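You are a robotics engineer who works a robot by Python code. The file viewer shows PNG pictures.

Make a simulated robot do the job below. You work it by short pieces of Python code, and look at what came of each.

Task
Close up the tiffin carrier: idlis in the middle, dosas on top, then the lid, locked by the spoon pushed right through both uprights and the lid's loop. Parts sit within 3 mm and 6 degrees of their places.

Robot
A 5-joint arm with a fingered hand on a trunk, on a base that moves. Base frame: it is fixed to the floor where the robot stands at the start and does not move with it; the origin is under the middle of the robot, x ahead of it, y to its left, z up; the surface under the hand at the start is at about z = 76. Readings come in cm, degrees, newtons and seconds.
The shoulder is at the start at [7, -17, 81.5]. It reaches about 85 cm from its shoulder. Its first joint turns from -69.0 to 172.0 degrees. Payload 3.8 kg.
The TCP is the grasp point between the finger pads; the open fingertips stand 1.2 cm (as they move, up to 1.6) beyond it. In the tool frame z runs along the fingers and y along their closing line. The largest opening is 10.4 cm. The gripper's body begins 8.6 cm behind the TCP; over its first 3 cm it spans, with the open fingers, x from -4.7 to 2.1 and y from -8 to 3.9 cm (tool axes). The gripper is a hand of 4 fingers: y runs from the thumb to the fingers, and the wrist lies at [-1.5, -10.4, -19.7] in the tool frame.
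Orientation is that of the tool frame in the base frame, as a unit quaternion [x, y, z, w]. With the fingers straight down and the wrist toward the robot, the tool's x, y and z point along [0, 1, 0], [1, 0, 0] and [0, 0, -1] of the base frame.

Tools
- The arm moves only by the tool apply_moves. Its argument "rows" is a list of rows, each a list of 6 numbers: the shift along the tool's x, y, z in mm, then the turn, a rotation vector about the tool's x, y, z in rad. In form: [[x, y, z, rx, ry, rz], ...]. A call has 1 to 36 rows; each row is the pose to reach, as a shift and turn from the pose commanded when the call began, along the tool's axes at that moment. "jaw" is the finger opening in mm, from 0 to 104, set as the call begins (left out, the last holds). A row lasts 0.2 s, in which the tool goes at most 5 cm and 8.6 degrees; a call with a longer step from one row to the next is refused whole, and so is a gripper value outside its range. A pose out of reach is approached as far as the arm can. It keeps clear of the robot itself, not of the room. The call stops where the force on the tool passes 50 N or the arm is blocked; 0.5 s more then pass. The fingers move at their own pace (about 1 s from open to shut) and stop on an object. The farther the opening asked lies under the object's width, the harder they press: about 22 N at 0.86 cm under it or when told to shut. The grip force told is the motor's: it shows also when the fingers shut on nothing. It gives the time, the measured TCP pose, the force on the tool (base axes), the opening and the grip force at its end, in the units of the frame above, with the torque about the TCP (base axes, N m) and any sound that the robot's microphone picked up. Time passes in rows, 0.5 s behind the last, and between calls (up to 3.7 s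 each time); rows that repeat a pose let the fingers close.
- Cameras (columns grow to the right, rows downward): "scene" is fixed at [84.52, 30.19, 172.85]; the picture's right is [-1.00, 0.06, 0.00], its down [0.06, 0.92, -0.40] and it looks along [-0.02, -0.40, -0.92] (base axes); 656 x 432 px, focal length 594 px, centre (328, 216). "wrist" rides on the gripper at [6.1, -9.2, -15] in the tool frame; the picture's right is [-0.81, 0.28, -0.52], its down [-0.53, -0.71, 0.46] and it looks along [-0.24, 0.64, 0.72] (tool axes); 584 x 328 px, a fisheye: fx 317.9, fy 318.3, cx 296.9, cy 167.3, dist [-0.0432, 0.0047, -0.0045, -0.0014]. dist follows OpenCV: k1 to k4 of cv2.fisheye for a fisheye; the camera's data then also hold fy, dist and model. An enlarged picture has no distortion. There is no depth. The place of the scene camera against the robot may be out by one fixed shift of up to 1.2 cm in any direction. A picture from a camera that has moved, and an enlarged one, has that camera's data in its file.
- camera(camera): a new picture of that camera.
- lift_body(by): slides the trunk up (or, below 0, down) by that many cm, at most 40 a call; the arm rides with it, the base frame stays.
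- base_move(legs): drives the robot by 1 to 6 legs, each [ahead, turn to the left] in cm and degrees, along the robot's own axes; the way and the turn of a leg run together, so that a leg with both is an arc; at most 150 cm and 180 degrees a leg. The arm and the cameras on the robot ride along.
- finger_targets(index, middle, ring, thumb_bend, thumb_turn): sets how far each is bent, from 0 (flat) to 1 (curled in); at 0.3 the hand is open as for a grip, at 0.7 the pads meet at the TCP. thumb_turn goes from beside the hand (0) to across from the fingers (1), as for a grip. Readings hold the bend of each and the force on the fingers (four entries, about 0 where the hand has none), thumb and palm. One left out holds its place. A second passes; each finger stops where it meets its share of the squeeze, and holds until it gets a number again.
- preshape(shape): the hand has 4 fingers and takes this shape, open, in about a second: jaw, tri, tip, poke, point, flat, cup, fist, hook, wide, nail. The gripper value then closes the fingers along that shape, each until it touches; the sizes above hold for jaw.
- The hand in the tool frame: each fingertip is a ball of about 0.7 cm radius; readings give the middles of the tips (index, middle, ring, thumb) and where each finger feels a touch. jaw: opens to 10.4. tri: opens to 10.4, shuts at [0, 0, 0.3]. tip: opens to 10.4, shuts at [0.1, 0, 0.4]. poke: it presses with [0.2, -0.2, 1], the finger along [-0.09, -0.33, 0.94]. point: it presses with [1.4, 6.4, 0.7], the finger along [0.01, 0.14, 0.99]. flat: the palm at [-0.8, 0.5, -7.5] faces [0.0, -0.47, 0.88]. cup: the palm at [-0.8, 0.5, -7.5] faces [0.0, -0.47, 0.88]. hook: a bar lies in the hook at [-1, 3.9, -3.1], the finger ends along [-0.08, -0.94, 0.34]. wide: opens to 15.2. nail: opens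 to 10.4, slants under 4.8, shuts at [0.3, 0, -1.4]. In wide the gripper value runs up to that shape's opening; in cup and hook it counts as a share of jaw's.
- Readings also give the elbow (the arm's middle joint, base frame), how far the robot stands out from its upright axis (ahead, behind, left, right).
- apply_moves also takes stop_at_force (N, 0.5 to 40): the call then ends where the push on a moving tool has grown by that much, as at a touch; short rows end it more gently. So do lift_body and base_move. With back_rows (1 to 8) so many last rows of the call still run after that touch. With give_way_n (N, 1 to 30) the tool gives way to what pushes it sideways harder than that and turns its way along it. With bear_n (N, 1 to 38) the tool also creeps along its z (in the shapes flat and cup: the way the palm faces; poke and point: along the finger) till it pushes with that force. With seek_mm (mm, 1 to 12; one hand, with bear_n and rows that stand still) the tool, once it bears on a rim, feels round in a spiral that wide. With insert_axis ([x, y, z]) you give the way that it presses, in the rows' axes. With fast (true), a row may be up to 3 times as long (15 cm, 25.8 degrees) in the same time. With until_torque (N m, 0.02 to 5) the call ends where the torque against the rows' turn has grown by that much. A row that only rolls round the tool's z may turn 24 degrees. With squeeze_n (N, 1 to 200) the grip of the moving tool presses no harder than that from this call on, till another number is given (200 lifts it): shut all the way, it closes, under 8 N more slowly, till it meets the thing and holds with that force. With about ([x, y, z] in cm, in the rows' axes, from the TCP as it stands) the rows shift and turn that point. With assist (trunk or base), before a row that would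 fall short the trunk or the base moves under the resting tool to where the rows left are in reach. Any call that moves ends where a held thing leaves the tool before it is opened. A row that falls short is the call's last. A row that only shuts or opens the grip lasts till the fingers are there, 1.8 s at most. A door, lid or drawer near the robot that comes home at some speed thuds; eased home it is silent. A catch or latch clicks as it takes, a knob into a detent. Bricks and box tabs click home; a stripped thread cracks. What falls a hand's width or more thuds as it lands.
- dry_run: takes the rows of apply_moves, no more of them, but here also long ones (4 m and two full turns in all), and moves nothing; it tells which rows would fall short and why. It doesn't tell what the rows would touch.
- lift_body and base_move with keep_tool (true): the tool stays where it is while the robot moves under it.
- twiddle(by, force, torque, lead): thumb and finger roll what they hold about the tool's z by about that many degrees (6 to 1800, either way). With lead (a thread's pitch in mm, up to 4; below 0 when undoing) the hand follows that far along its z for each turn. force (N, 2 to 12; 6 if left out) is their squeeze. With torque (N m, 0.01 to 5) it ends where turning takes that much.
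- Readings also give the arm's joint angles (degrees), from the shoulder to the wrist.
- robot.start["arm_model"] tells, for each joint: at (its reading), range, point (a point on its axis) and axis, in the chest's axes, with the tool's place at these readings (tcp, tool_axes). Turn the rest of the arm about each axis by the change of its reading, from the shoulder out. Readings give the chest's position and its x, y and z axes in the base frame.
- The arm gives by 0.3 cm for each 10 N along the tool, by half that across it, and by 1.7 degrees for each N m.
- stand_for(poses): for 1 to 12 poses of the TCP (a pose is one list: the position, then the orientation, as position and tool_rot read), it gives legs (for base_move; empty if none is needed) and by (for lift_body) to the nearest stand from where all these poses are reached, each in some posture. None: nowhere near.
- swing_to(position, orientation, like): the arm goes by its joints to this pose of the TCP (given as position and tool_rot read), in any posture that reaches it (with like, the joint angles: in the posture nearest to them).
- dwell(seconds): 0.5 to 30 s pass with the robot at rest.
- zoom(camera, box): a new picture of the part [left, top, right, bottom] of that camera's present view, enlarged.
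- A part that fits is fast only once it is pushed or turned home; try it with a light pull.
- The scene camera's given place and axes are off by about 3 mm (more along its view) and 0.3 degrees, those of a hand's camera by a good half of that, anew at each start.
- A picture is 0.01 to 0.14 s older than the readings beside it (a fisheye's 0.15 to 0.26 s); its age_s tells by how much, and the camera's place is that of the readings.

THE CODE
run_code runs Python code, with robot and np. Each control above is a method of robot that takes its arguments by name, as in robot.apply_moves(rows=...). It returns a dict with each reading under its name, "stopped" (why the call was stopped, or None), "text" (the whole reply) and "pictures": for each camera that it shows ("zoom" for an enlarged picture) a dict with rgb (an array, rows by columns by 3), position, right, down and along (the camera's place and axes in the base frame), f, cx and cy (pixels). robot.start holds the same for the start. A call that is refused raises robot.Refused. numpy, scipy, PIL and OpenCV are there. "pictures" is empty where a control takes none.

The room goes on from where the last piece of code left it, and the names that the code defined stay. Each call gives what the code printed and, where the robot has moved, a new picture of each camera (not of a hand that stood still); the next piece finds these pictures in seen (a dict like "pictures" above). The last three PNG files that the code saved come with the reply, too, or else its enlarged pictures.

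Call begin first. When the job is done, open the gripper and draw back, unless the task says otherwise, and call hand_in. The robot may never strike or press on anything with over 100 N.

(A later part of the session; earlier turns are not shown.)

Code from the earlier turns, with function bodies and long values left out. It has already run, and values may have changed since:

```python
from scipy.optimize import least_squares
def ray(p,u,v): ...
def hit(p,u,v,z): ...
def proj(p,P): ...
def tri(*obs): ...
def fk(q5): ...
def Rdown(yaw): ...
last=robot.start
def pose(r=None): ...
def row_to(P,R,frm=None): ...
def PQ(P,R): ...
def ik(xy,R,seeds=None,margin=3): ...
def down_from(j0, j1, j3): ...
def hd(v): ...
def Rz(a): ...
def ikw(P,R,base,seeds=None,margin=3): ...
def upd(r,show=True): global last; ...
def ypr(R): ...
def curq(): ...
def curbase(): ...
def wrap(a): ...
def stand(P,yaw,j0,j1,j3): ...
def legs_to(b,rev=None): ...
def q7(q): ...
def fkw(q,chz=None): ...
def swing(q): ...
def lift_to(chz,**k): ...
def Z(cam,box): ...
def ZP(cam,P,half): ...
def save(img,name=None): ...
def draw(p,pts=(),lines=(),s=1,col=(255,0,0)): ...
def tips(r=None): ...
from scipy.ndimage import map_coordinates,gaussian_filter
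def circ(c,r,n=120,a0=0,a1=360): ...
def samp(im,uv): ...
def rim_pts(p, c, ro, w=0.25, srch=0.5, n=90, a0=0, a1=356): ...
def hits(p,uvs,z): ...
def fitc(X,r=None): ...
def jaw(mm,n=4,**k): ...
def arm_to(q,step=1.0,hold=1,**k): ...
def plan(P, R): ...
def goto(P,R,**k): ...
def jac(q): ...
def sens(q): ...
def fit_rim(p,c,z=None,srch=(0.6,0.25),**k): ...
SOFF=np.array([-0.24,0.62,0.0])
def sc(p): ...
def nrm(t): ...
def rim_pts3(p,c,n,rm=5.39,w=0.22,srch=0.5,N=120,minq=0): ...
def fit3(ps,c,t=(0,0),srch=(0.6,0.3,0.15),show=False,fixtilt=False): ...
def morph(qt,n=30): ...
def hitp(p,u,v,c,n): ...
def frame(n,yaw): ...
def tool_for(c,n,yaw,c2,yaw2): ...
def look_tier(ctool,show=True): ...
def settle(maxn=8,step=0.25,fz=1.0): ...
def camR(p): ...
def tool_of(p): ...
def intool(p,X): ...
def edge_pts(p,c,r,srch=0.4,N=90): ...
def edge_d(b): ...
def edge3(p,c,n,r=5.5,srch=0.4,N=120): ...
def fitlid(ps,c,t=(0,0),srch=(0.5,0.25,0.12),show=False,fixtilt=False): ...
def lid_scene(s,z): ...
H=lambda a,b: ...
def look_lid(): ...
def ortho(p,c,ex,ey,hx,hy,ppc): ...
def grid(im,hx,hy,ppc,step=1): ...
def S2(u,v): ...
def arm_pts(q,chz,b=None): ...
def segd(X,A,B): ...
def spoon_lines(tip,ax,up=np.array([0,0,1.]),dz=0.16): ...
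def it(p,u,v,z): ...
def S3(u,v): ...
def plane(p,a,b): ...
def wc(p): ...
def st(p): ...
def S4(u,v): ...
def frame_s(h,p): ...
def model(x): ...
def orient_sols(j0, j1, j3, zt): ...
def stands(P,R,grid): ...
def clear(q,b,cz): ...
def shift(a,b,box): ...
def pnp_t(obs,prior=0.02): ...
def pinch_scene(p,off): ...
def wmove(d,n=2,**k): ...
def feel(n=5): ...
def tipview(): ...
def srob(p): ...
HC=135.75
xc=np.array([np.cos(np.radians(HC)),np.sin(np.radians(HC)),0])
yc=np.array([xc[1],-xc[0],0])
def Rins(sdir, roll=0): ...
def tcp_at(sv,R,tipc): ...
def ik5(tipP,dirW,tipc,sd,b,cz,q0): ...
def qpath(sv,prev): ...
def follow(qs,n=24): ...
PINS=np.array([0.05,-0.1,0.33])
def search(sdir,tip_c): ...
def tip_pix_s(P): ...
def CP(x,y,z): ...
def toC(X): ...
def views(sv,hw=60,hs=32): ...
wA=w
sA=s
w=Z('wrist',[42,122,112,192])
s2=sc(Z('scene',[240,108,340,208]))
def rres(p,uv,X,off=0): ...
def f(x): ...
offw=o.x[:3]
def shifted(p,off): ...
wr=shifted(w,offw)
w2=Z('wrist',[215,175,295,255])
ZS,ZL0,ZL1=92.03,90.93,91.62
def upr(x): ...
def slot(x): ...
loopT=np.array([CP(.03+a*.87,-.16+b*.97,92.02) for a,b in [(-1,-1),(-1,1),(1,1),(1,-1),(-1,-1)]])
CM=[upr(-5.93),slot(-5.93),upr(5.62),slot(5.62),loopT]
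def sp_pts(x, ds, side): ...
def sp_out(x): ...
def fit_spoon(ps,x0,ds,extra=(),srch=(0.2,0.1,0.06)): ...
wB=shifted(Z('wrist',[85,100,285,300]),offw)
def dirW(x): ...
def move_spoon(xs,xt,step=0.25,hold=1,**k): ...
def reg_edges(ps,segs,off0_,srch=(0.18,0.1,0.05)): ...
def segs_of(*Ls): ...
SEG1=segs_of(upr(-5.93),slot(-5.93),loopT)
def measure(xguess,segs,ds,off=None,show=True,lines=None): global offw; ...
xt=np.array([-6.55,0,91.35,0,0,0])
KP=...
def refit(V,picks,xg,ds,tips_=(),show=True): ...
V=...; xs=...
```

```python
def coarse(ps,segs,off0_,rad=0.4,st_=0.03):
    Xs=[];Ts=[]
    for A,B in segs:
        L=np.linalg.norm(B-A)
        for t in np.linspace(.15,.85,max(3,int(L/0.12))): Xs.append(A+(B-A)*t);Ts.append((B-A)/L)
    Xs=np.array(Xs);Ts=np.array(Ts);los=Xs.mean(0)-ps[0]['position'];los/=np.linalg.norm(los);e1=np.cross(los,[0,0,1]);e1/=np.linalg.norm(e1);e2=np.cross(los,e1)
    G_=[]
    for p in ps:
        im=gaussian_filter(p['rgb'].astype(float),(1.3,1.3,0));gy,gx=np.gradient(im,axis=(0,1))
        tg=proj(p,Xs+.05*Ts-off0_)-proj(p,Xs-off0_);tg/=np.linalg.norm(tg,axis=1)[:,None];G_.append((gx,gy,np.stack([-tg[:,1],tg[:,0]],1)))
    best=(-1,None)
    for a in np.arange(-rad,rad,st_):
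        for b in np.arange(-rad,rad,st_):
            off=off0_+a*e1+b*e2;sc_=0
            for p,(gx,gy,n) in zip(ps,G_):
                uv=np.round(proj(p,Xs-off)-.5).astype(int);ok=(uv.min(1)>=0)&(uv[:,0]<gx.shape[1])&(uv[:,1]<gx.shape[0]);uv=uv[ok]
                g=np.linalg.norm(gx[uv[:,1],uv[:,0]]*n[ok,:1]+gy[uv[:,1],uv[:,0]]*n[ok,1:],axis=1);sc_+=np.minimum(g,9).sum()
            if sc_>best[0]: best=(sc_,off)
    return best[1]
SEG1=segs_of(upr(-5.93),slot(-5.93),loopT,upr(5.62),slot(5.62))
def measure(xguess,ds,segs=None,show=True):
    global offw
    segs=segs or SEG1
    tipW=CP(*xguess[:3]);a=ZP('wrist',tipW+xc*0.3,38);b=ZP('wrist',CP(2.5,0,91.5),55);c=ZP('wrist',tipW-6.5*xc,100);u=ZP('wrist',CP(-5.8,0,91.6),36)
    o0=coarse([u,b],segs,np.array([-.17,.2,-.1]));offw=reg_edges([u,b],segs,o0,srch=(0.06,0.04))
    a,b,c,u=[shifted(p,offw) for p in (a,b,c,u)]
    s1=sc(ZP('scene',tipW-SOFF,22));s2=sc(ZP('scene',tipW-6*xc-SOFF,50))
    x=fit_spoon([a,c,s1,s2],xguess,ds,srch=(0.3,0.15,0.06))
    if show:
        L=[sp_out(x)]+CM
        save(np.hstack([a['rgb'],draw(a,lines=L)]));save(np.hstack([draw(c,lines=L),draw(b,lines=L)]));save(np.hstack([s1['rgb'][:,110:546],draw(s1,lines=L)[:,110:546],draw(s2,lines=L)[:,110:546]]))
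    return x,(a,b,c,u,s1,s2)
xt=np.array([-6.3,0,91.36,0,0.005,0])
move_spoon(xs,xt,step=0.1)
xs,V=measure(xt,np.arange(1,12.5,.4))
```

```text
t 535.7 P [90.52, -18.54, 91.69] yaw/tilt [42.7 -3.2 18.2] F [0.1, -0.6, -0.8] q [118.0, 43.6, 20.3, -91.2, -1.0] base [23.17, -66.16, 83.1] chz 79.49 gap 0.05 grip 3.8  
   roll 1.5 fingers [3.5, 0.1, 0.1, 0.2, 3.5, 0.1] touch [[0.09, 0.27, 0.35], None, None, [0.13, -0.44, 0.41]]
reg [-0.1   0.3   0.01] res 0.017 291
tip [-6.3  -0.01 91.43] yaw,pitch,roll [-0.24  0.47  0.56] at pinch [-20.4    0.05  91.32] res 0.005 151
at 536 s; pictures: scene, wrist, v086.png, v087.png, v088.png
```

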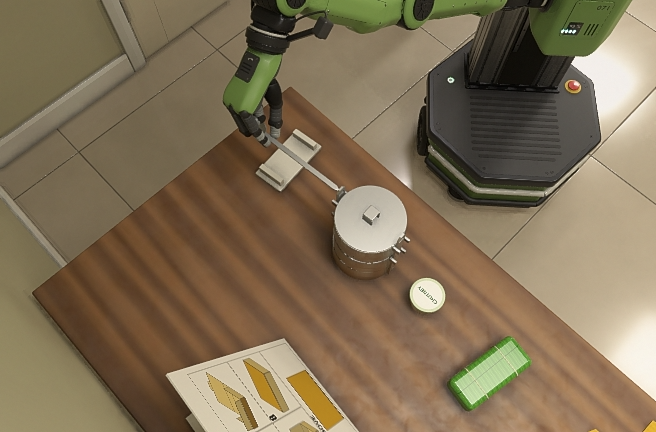

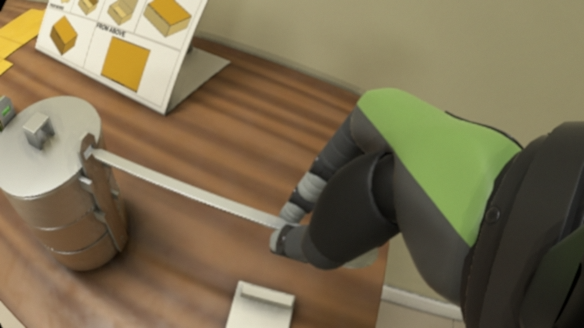

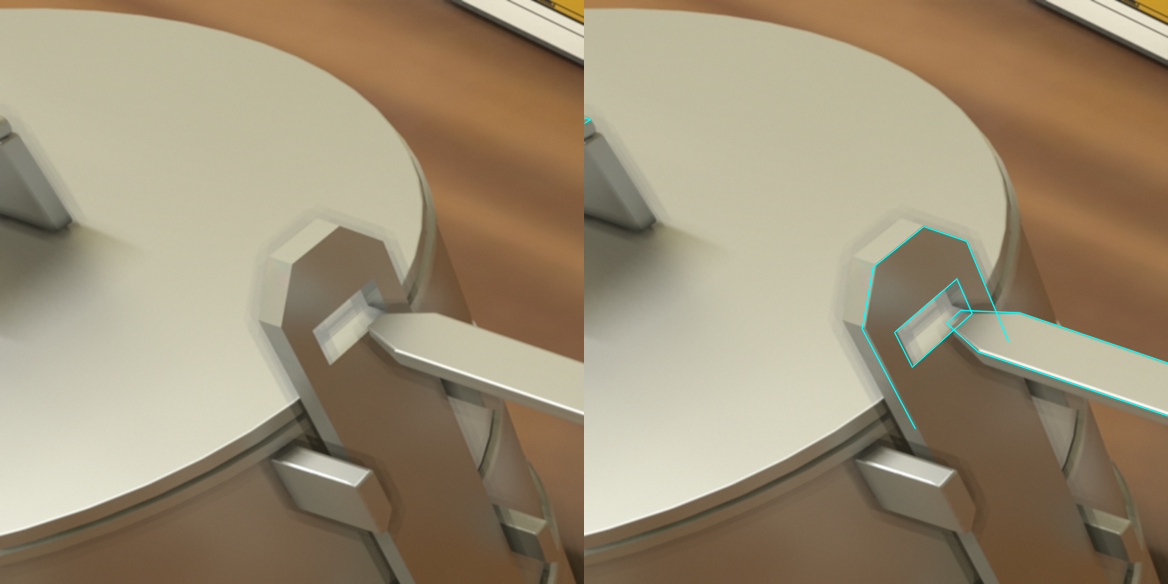

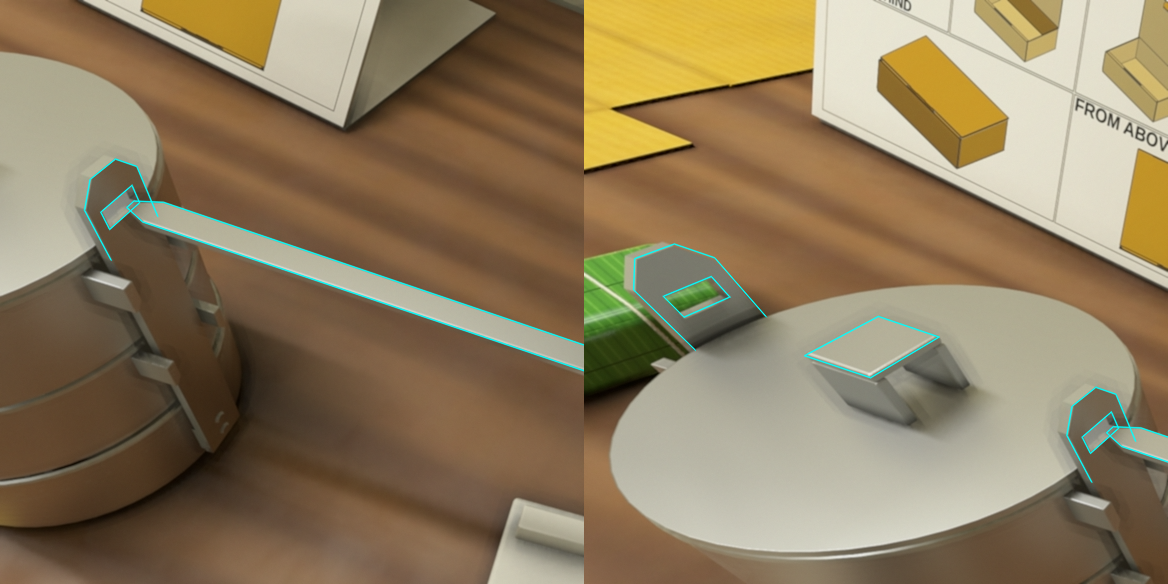

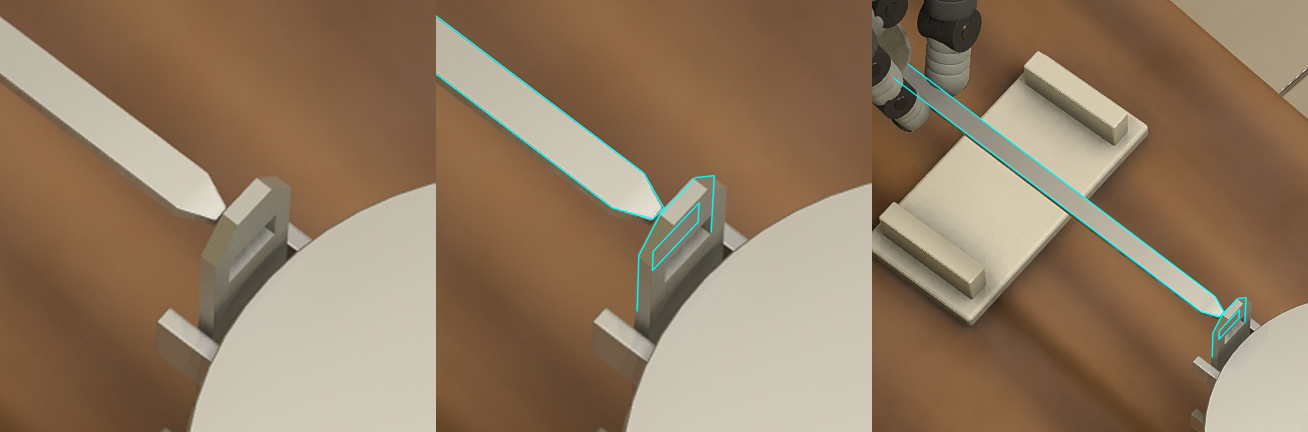

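```python
xm=np.array([-6.1,0,91.32,0,0.002,0]);move_spoon(xs,xm,step=0.1,hold=0)
xt=np.array([-5.0,0,91.32,0,0.002,0])
move_spoon(xm,xt,step=0.2,stop_at_force=3)
xs,V=measure(xt,np.arange(2,12.5,.4))
```

```text
t 536.7 P [90.36, -18.45, 91.73] yaw/tilt [42.4 -2.8 18.1] F [0.1, -0.6, -0.1] q [117.2, 43.3, 21.5, -92.0, -0.3] base [23.17, -66.16, 83.1] chz 79.49 gap 0.05 grip 3.4  
   roll 1.7 fingers [3.5, 0.1, 0.1, 0.0, 3.6, 0.1] touch [[0.11, 0.32, 0.37], None, None, [0.13, -0.52, 0.44]]
t 538.7 P [89.57, -17.7, 91.56] yaw/tilt [42.4 -2.8 18.1] F [-0.6, -0.2, -0.6] q [116.7, 42.4, 22.3, -92.5, 0.7] base [23.17, -66.16, 83.1] chz 79.16 gap 0.05 grip 3.3  
   roll 2.3 fingers [3.5, 0.1, 0.1, 0.0, 3.5, 0.0] touch [[0.1, 0.29, 0.37], None, None, [0.1, -0.54, 0.37]]
reg [-0.    0.2   0.06] res 0.021 282
tip [-5.   -0.01 91.31] yaw,pitch,roll [0.23 0.12 0.35] at pinch [-19.1   -0.07  91.28] res 0.005 133
at 539 s; pictures: scene, wrist, v089.png, v090.png, v091.png
```

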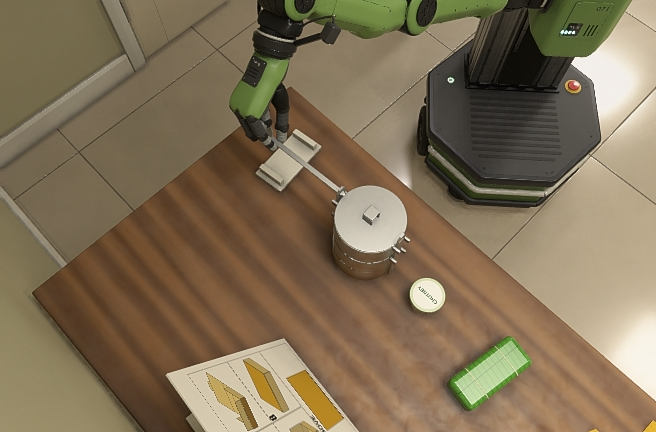

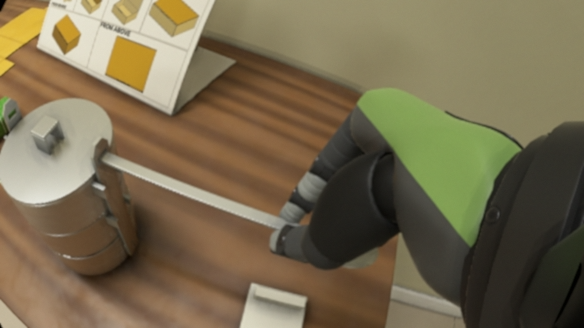

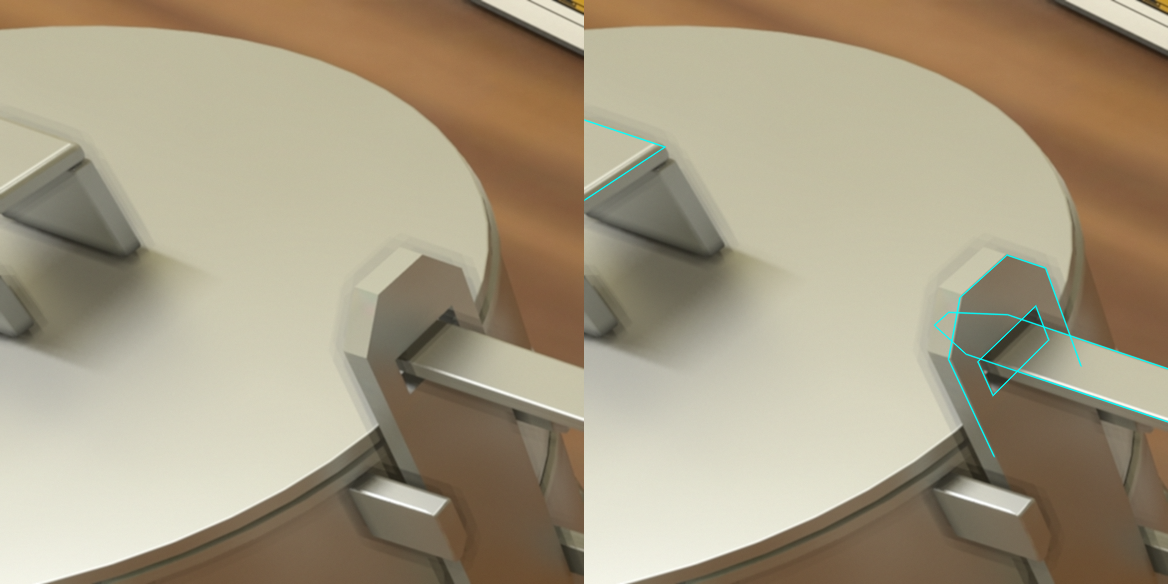

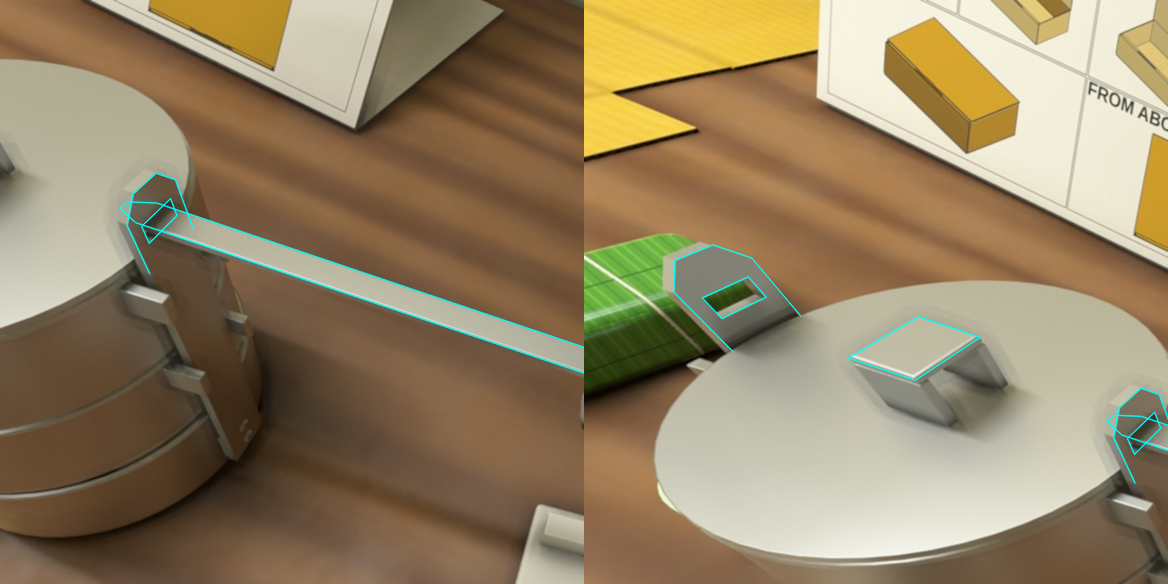

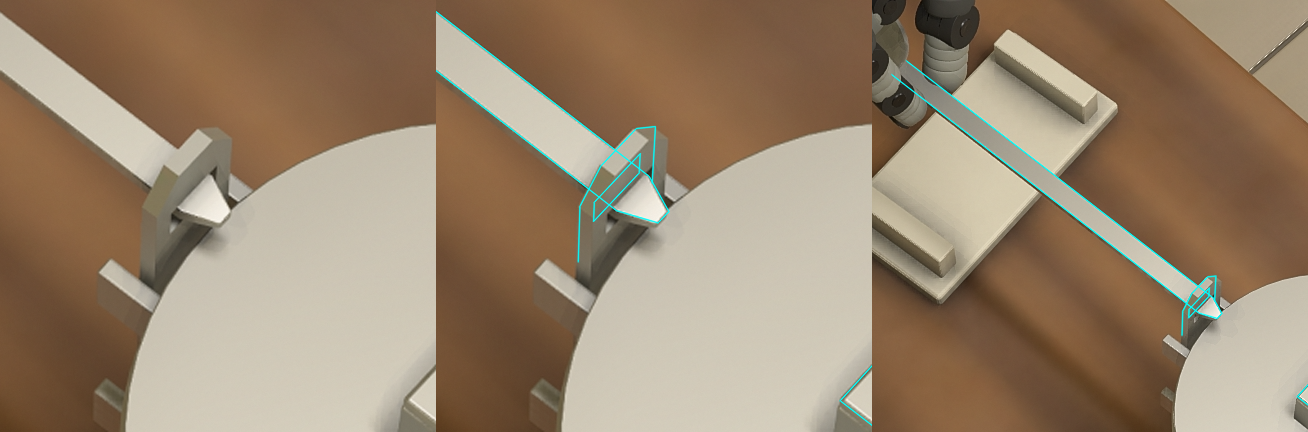

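```python
def dsfor(sv):
    ds=np.arange(0.9,12.6,.3);X=sv-ds
    return ds[~(((X>-6.8)&(X<-4.4))|((X>-1.7)&(X<2.0))|((X>4.9)&(X<7)))]
xt=np.array([-1.35,-0.06,91.3,-0.002,0.002,0])
move_spoon(xs,xt,step=0.3,stop_at_force=3)
xs,V=measure(xt,dsfor(xt[0]))
```

```text
t 541.9 P [87.12, -15.14, 91.69] yaw/tilt [42.6 -1.3 17.9] F [-0.4, -0.8, -0.7] q [114.9, 39.4, 22.9, -93.3, 3.9] base [23.17, -66.16, 83.1] chz 79.66 gap 0.05 grip 3.3  
   roll 3.1 fingers [3.6, 0.0, 0.2, 0.1, 3.5, 0.0] touch [[0.1, 0.29, 0.36], None, None, [0.1, -0.47, 0.36]]
reg [-0.17  0.28 -0.12] res 0.017 183
tip [-1.35  0.02 91.27] yaw,pitch,roll [-0.05 -0.15 -1.72] at pinch [-15.45   0.03  91.3 ] res 0.006 156
at 542 s; pictures: scene, wrist, v092.png, v093.png, v094.png
```

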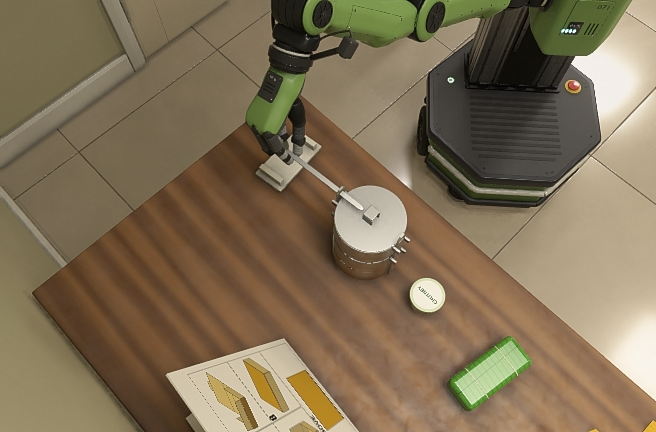

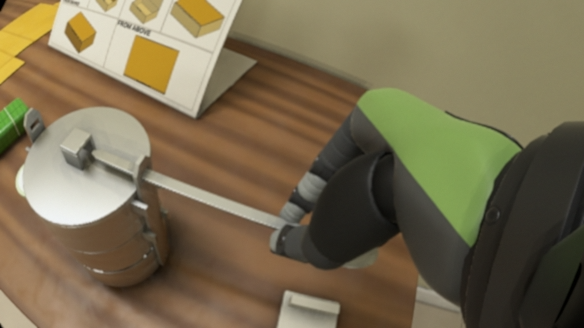

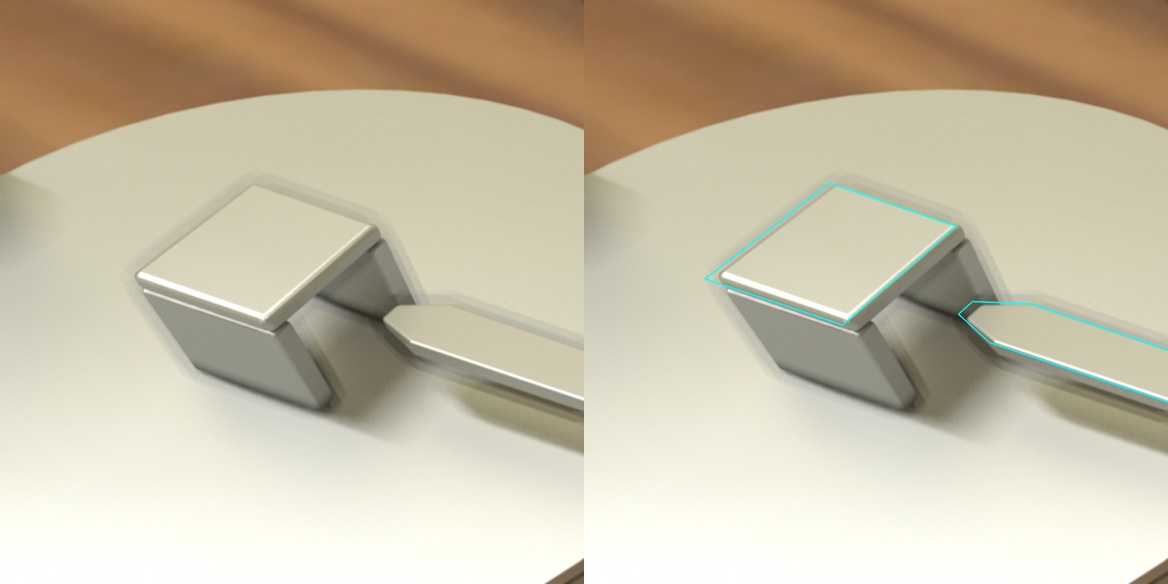

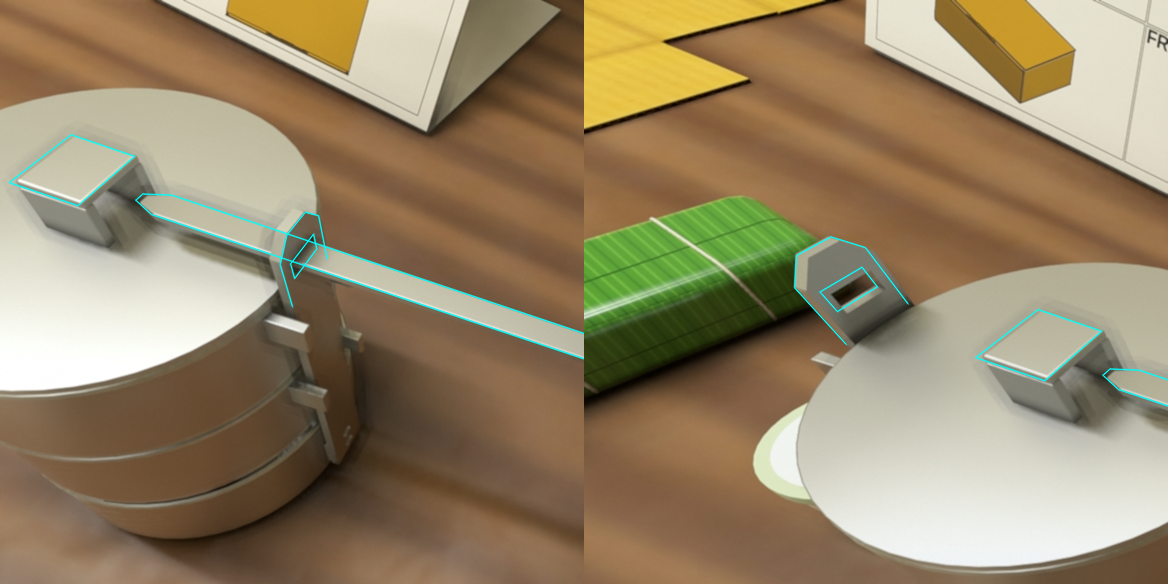

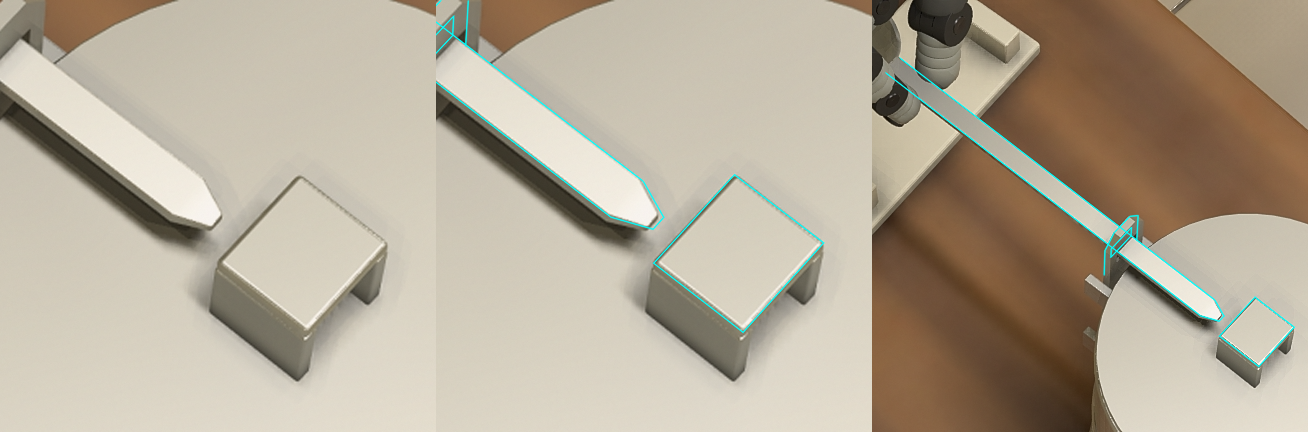

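```python
xs[0]-=0.1
xm=np.array([-1.0,-0.06,91.29,-0.002,0.002,0]);move_spoon(xs,xm,step=0.2,hold=0)
xt=np.array([2.2,-0.06,91.29,-0.002,0.002,0])
move_spoon(xm,xt,step=0.3,stop_at_force=3)
xs,V=measure(xt,dsfor(xt[0]))
```

```text
t 542.7 P [86.73, -14.76, 91.74] yaw/tilt [42.6 -1.2 18.4] F [-0.2, 0.1, -0.3] q [115.2, 39.0, 22.6, -93.4, 4.5] base [23.17, -66.16, 83.1] chz 79.39 gap 0.05 grip 3.5  
   roll 3.8 fingers [3.4, 0.0, 0.1, 0.0, 3.5, 0.0] touch [[0.06, 0.27, 0.39], None, None, [0.1, -0.54, 0.46]]
t 545.3 P [84.39, -12.77, 91.76] yaw/tilt [42.5 -0.5 17.9] F [-0.3, 0.0, -0.3] q [113.0, 36.3, 25.0, -94.5, 7.5] base [23.17, -66.16, 83.1] chz 79.39 gap 0.05 grip 3.8  
   roll 4.2 fingers [3.4, 0.0, 0.0, 0.1, 3.5, 0.1] touch [[0.11, 0.35, 0.4], None, None, [0.08, -0.51, 0.41]]
reg [-0.07  0.22 -0.07] res 0.018 167
tip [ 2.2  -0.04 91.16] yaw,pitch,roll [ 0.12 -0.44 -0.94] at pinch [-11.9   -0.07  91.27] res 0.007 87
at 545 s; pictures: scene, wrist, v095.png, v096.png, v097.png
```

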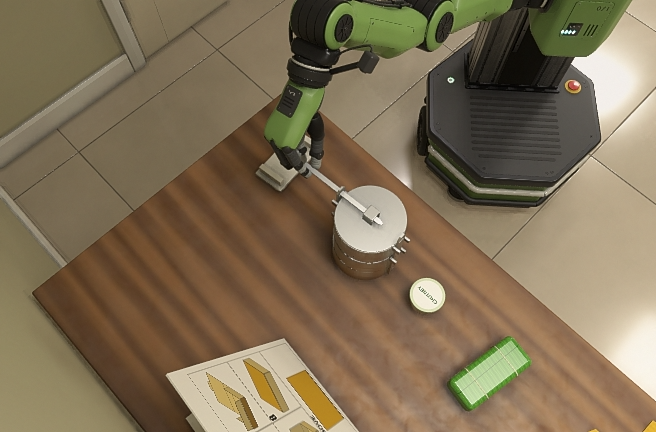

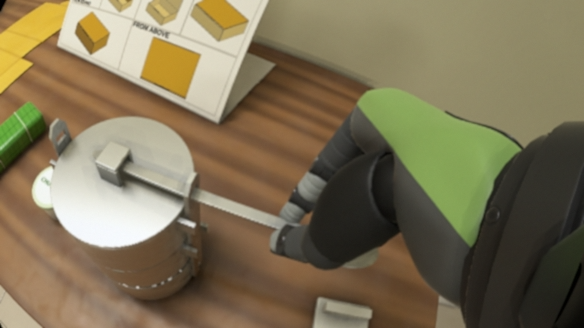

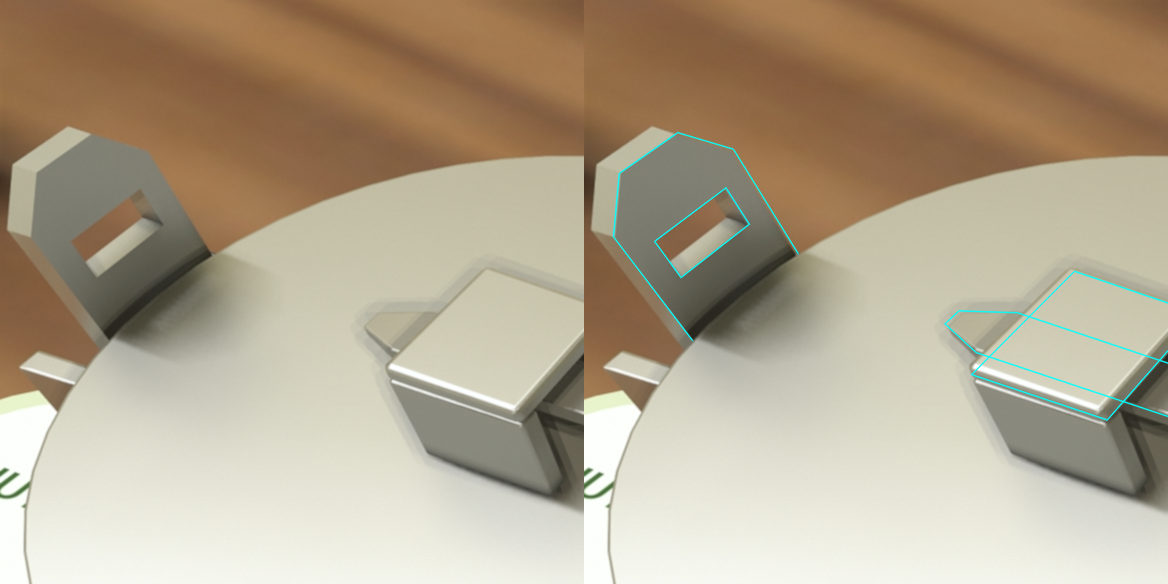

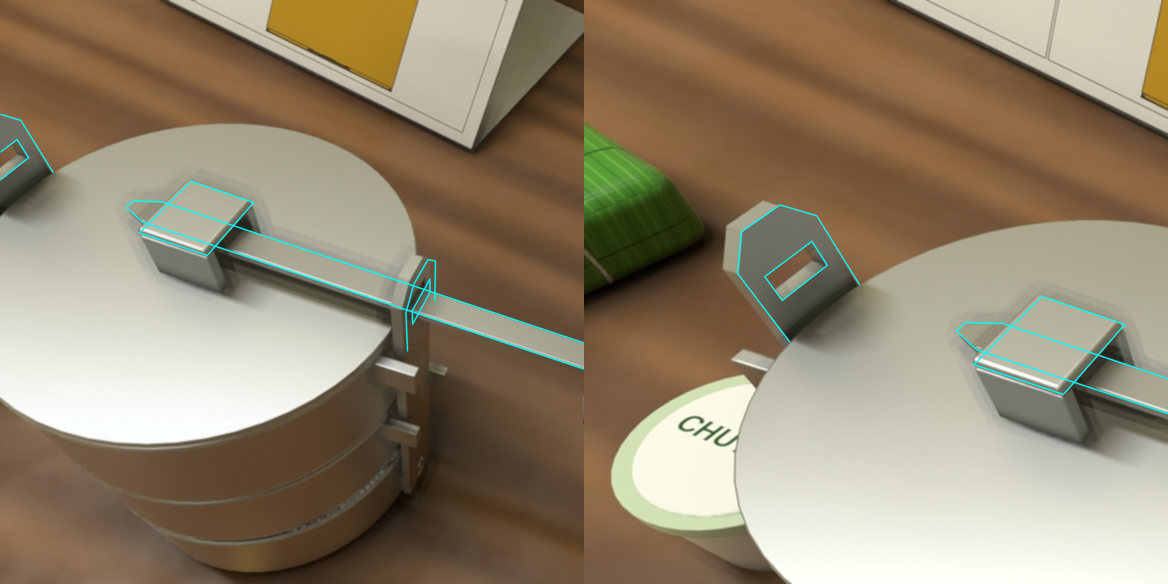

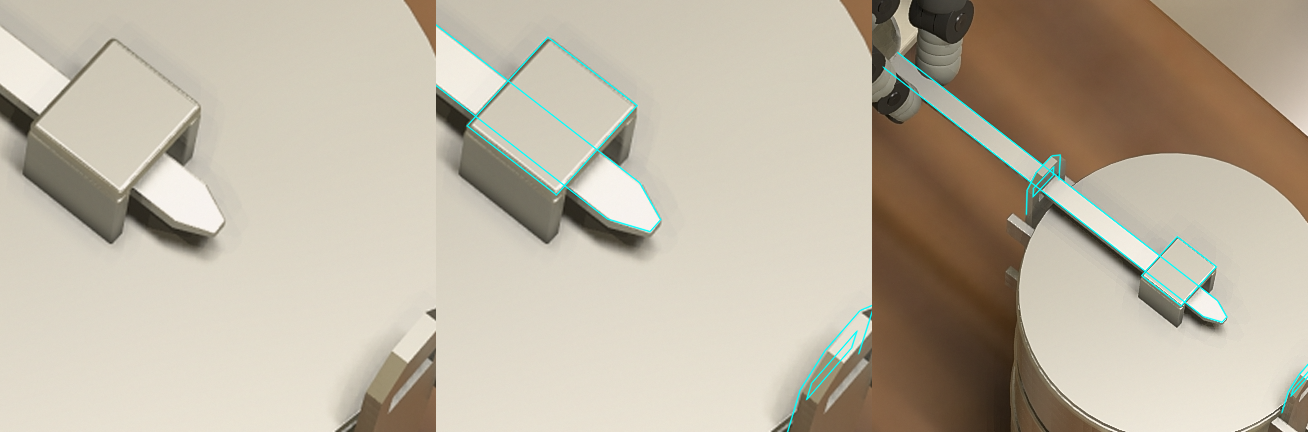

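```python
xt=np.array([5.2,-0.03,91.33,0,0.004,0])
move_spoon(xs,xt,step=0.3,stop_at_force=3)
xs,V=measure(xt,dsfor(xt[0]))
```

```text
t 547.9 P [82.13, -10.56, 91.54] yaw/tilt [42.5 -0.1 18.9] F [-0.1, 0.6, -0.2] q [112.6, 33.8, 24.2, -93.9, 10.6] base [23.17, -66.16, 83.1] chz 79.39 gap 0.05 grip 3.1  
   roll 4.5 fingers [3.4, 0.0, 0.0, 0.0, 3.6, 0.0] touch [[0.07, 0.31, 0.36], None, None, [0.09, -0.51, 0.42]]
reg [ 0.2   0.01 -0.3 ] res 0.011 185
tip [ 5.2  -0.04 91.29] yaw,pitch,roll [ 0.12  0.2  -3.56] at pinch [-8.9  -0.07 91.24] res 0.016 95
at 548 s; pictures: scene, wrist, v098.png, v099.png, v100.png
```

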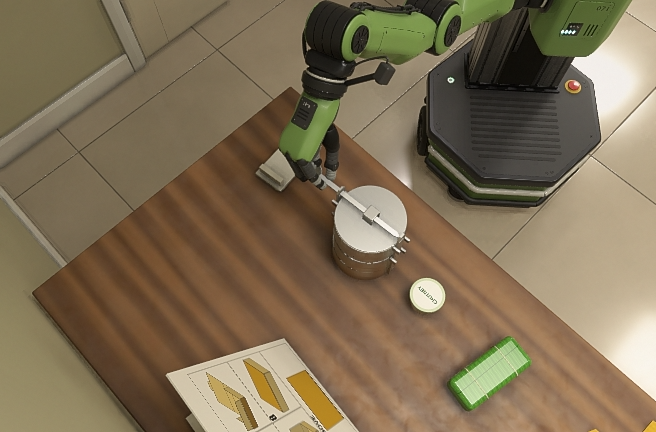

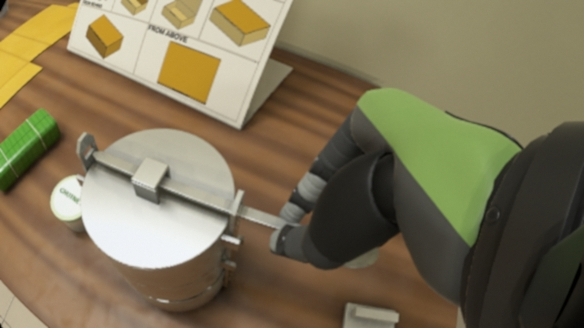

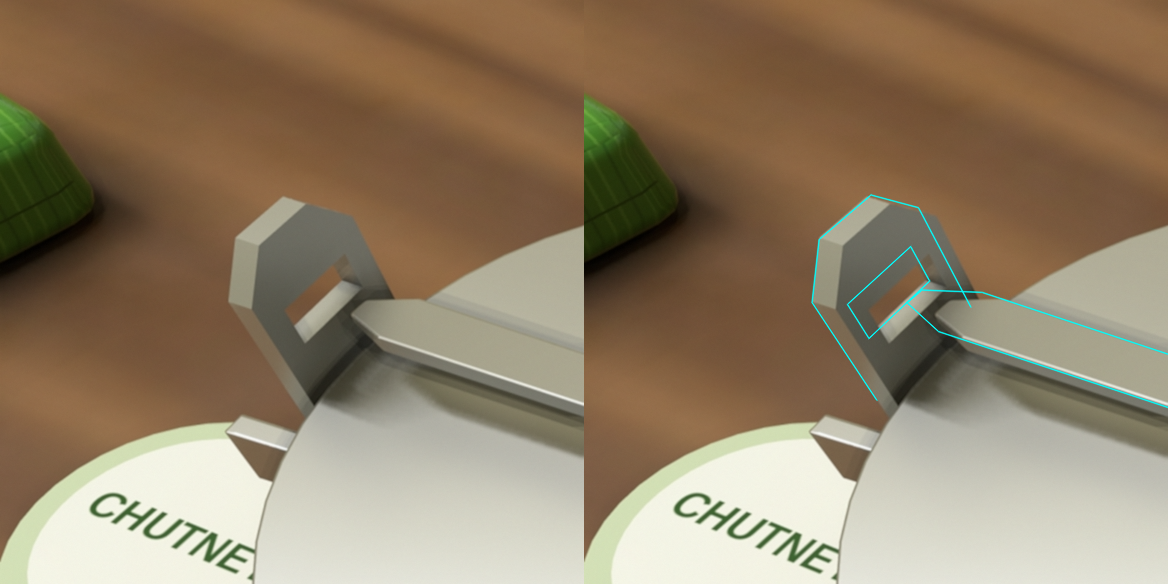

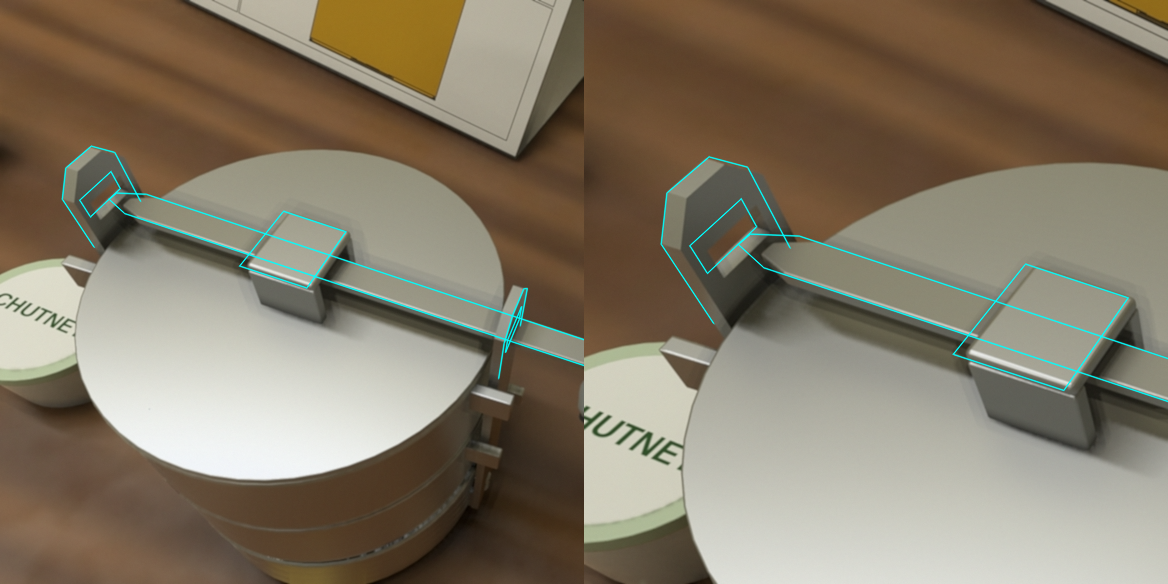

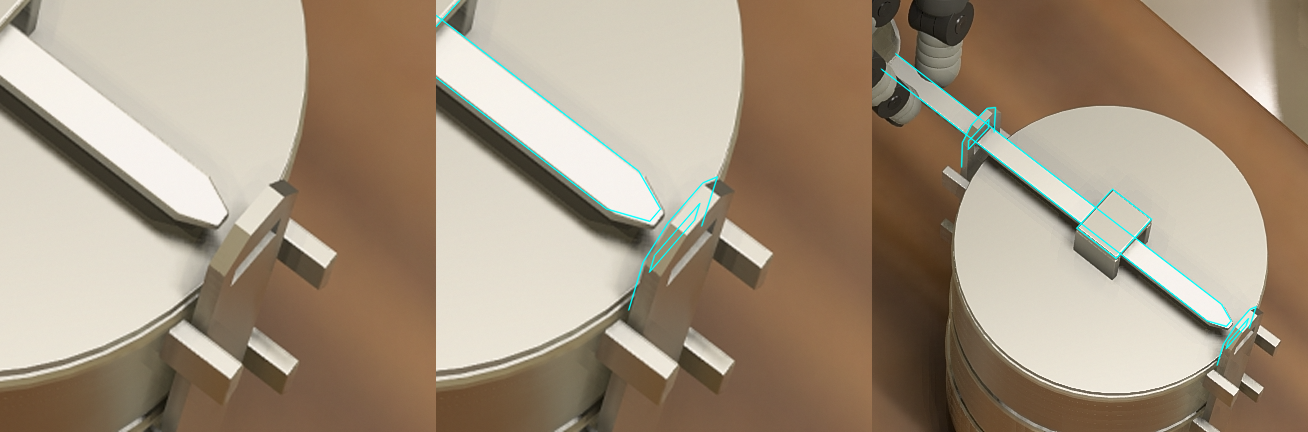

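```python
xs2,V2=refit(V,[(0,'Ltb',(259,245)),(0,'Ltf',(305,204)),(0,'Lsb',(252,309)),(0,'Lsf',(353,217)),(0,'L_tb',(286,311)),(0,'L_tf',(346,255)),(0,'L_bb',(305,343)),(0,'L_bf',(363,288)),(1,'l_lb',(383,350)),(1,'l_rb',(490,386)),(1,'l_rf',(550,298)),(1,'l_lf',(448,265))],xs,dsfor(5.2),tips_=[(0,(357,310)),(4,(333,221))])
X,e=tri((V2[0],357,310),(V2[4],333,221));print('tip top',toC(X),e)
print([toC(tri((V2[0],*a),(V2[4],*b))[0]) for a,b in [((379,337),(318,175)),((424,299),(290,215))]])
```

```text
manual reg [-0.12 -0.28  0.44] 0.058
tip [ 5.26 -0.05 91.23] yaw,pitch,roll [ 0.12  0.05 -1.62] at pinch [-8.84 -0.08 91.22] res 0.013 93
tip top [ 5.23 -0.05 91.23] [0.04, 0.04]
[array([ 4.62, -0.42, 91.37]), array([ 4.64,  0.37, 91.29])]
at 548 s; pictures: v101.png
```

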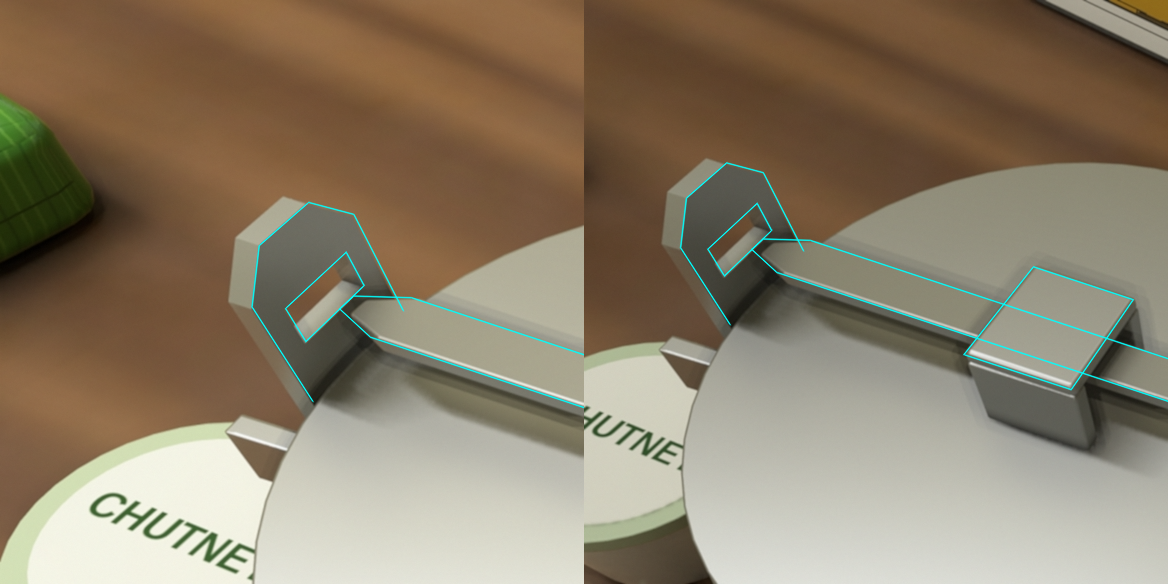

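```python
x0=np.array([5.23,-0.05,91.18,0.002,-0.002,0])
xm=np.array([5.35,-0.03,91.3,0.002,0.003,0]);move_spoon(x0,xm,step=0.1,hold=0)
xt=np.array([6.45,-0.03,91.3,0.002,0.003,0])
move_spoon(xm,xt,step=0.15,stop_at_force=2.5)
a=ZP('wrist',CP(5.8,0,91.3),38);u=ZP('wrist',CP(-6.3,0,91.3),45)
s1=sc(ZP('scene',CP(5.8,0,91.3)-SOFF,22));s2=sc(ZP('scene',CP(-1,0,91.3)-SOFF,52))
save(np.hstack([a['rgb'],u['rgb']]));save(np.hstack([draw(s1,lines=CM)[:,110:546],s1['rgb'][:,110:546],s2['rgb'][:,110:546]]))
```

```text
t 548.5 P [82.15, -10.56, 91.58] yaw/tilt [42.5 -0.1 18.9] F [-1.3, 0.4, -0.7] q [112.6, 33.8, 24.1, -93.8, 10.6] base [23.17, -66.16, 83.1] chz 79.39 gap 0.05 grip 3.5  
   roll 4.7 fingers [3.5, 0.0, 0.0, 0.0, 3.6, 0.0] touch [[0.09, 0.36, 0.4], None, None, [0.03, -0.5, 0.44]]
t 550.4 P [81.54, -9.64, 91.73] yaw/tilt [42.5 -0.1 18.9] F [0.0, -0.2, -1.1] q [112.0, 32.9, 24.7, -93.8, 11.6] base [23.17, -66.16, 83.1] chz 79.39 gap 0.05 grip 3.7  
   roll 4.6 fingers [3.5, 0.1, 0.0, 0.0, 3.5, 0.0] touch [[0.14, 0.3, 0.39], None, None, [0.12, -0.47, 0.42]]
at 550 s; pictures: scene, wrist, v102.png, v103.png
```

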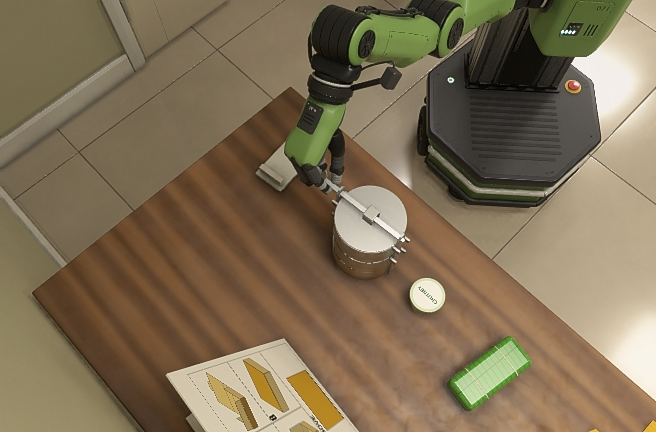

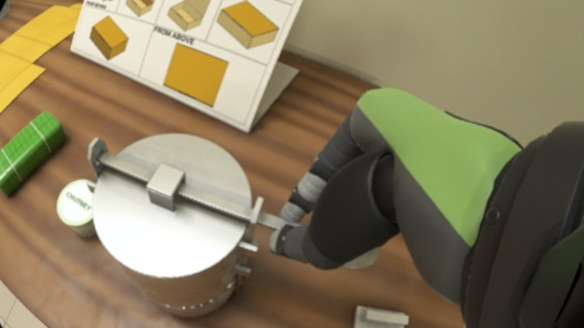

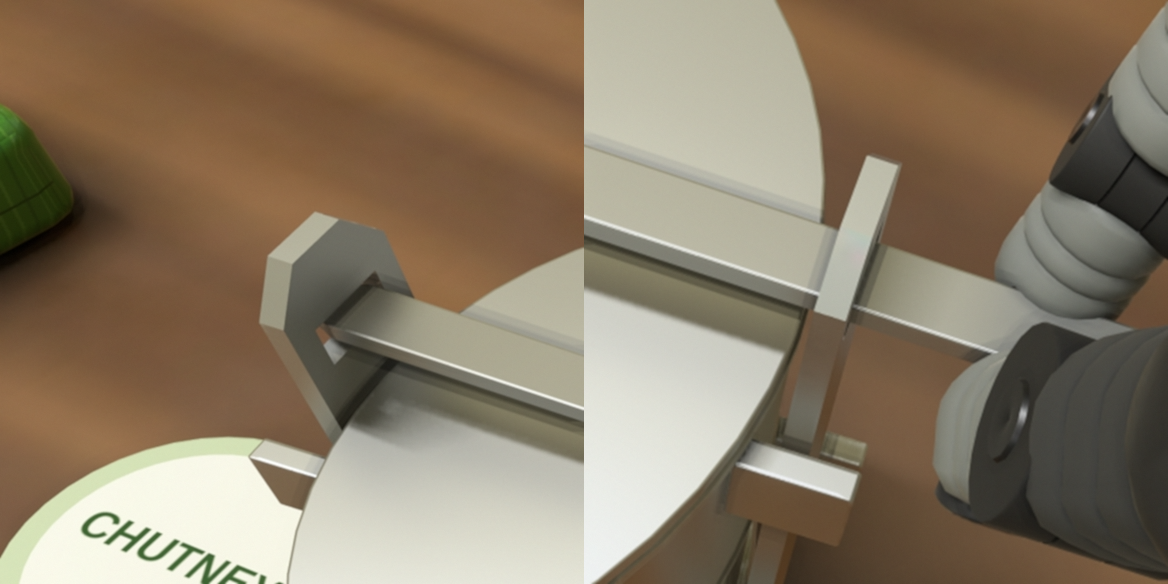

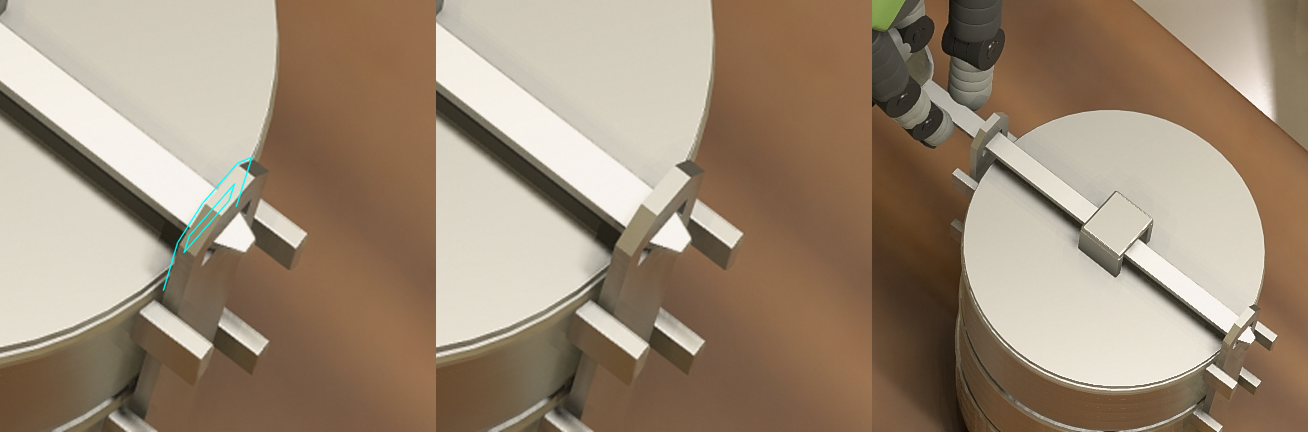

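```python
x0=xt.copy();xt=np.array([7.25,-0.03,91.24,0.002,0.0,0])
move_spoon(x0,xt,step=0.15,stop_at_force=2.5)
u=ZP('wrist',CP(-6.3,0,91.3),45);s1=sc(ZP('scene',CP(-7,0,91.3)-SOFF,25))
jaw(14,3);jaw(24,3)
u2=ZP('wrist',CP(-6.3,0,91.3),45);s2=sc(ZP('scene',CP(-1,0,91.3)-SOFF,55))
save(np.hstack([u['rgb'],u2['rgb']]));save(np.hstack([s1['rgb'],s2['rgb']]))
```

```text
t 552.0 P [80.84, -9.05, 91.46] yaw/tilt [42.5  0.1 18.7] F [0.2, 0.4, 0.4] q [111.3, 32.2, 25.0, -93.7, 12.3] base [23.17, -66.16, 83.1] chz 79.69 gap 0.21 grip 3.1  
   roll 4.4 fingers [3.8, 0.0, 0.0, 0.1, 3.6, 0.0] touch [[0.06, 0.44, 0.42], None, None, [0.03, -0.36, 0.31]]
t 553.6 P [80.84, -9.07, 91.5] yaw/tilt [42.5  0.1 18.7] F [0.9, 0.2, -1.0] q [111.3, 32.2, 25.0, -93.7, 12.3] base [23.17, -66.16, 83.1] chz 79.69 gap 1.16 grip 0.0  
   tips [[0.02, 1.34, 0.5], [-0.79, -0.44, -4.82], [-2.53, -0.67, -5.63], [-0.03, -1.5, 0.33]] ff [0.0, 0.1, 0.1, 0.0, 0.1, 0.0] bend [0.63, 0.93, 0.95, 0.65, 1.0]
t 554.6 P [80.84, -9.07, 91.5] yaw/tilt [42.5  0.1 18.7] F [-0.5, -0.3, -0.8] q [111.3, 32.2, 25.0, -93.7, 12.3] base [23.17, -66.16, 83.1] chz 79.69 gap 2.43 grip 0.1  
   tips [[-0.03, 1.89, 0.38], [-0.75, -0.42, -4.67], [-2.53, -0.67, -5.63], [0.04, -1.9, 0.31]] ff [0.2, 0.0, 0.0, 0.0, 0.0, 0.0] bend [0.6, 0.93, 0.95, 0.62, 1.0]
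at 555 s; pictures: scene, wrist, v104.png, v105.png
```

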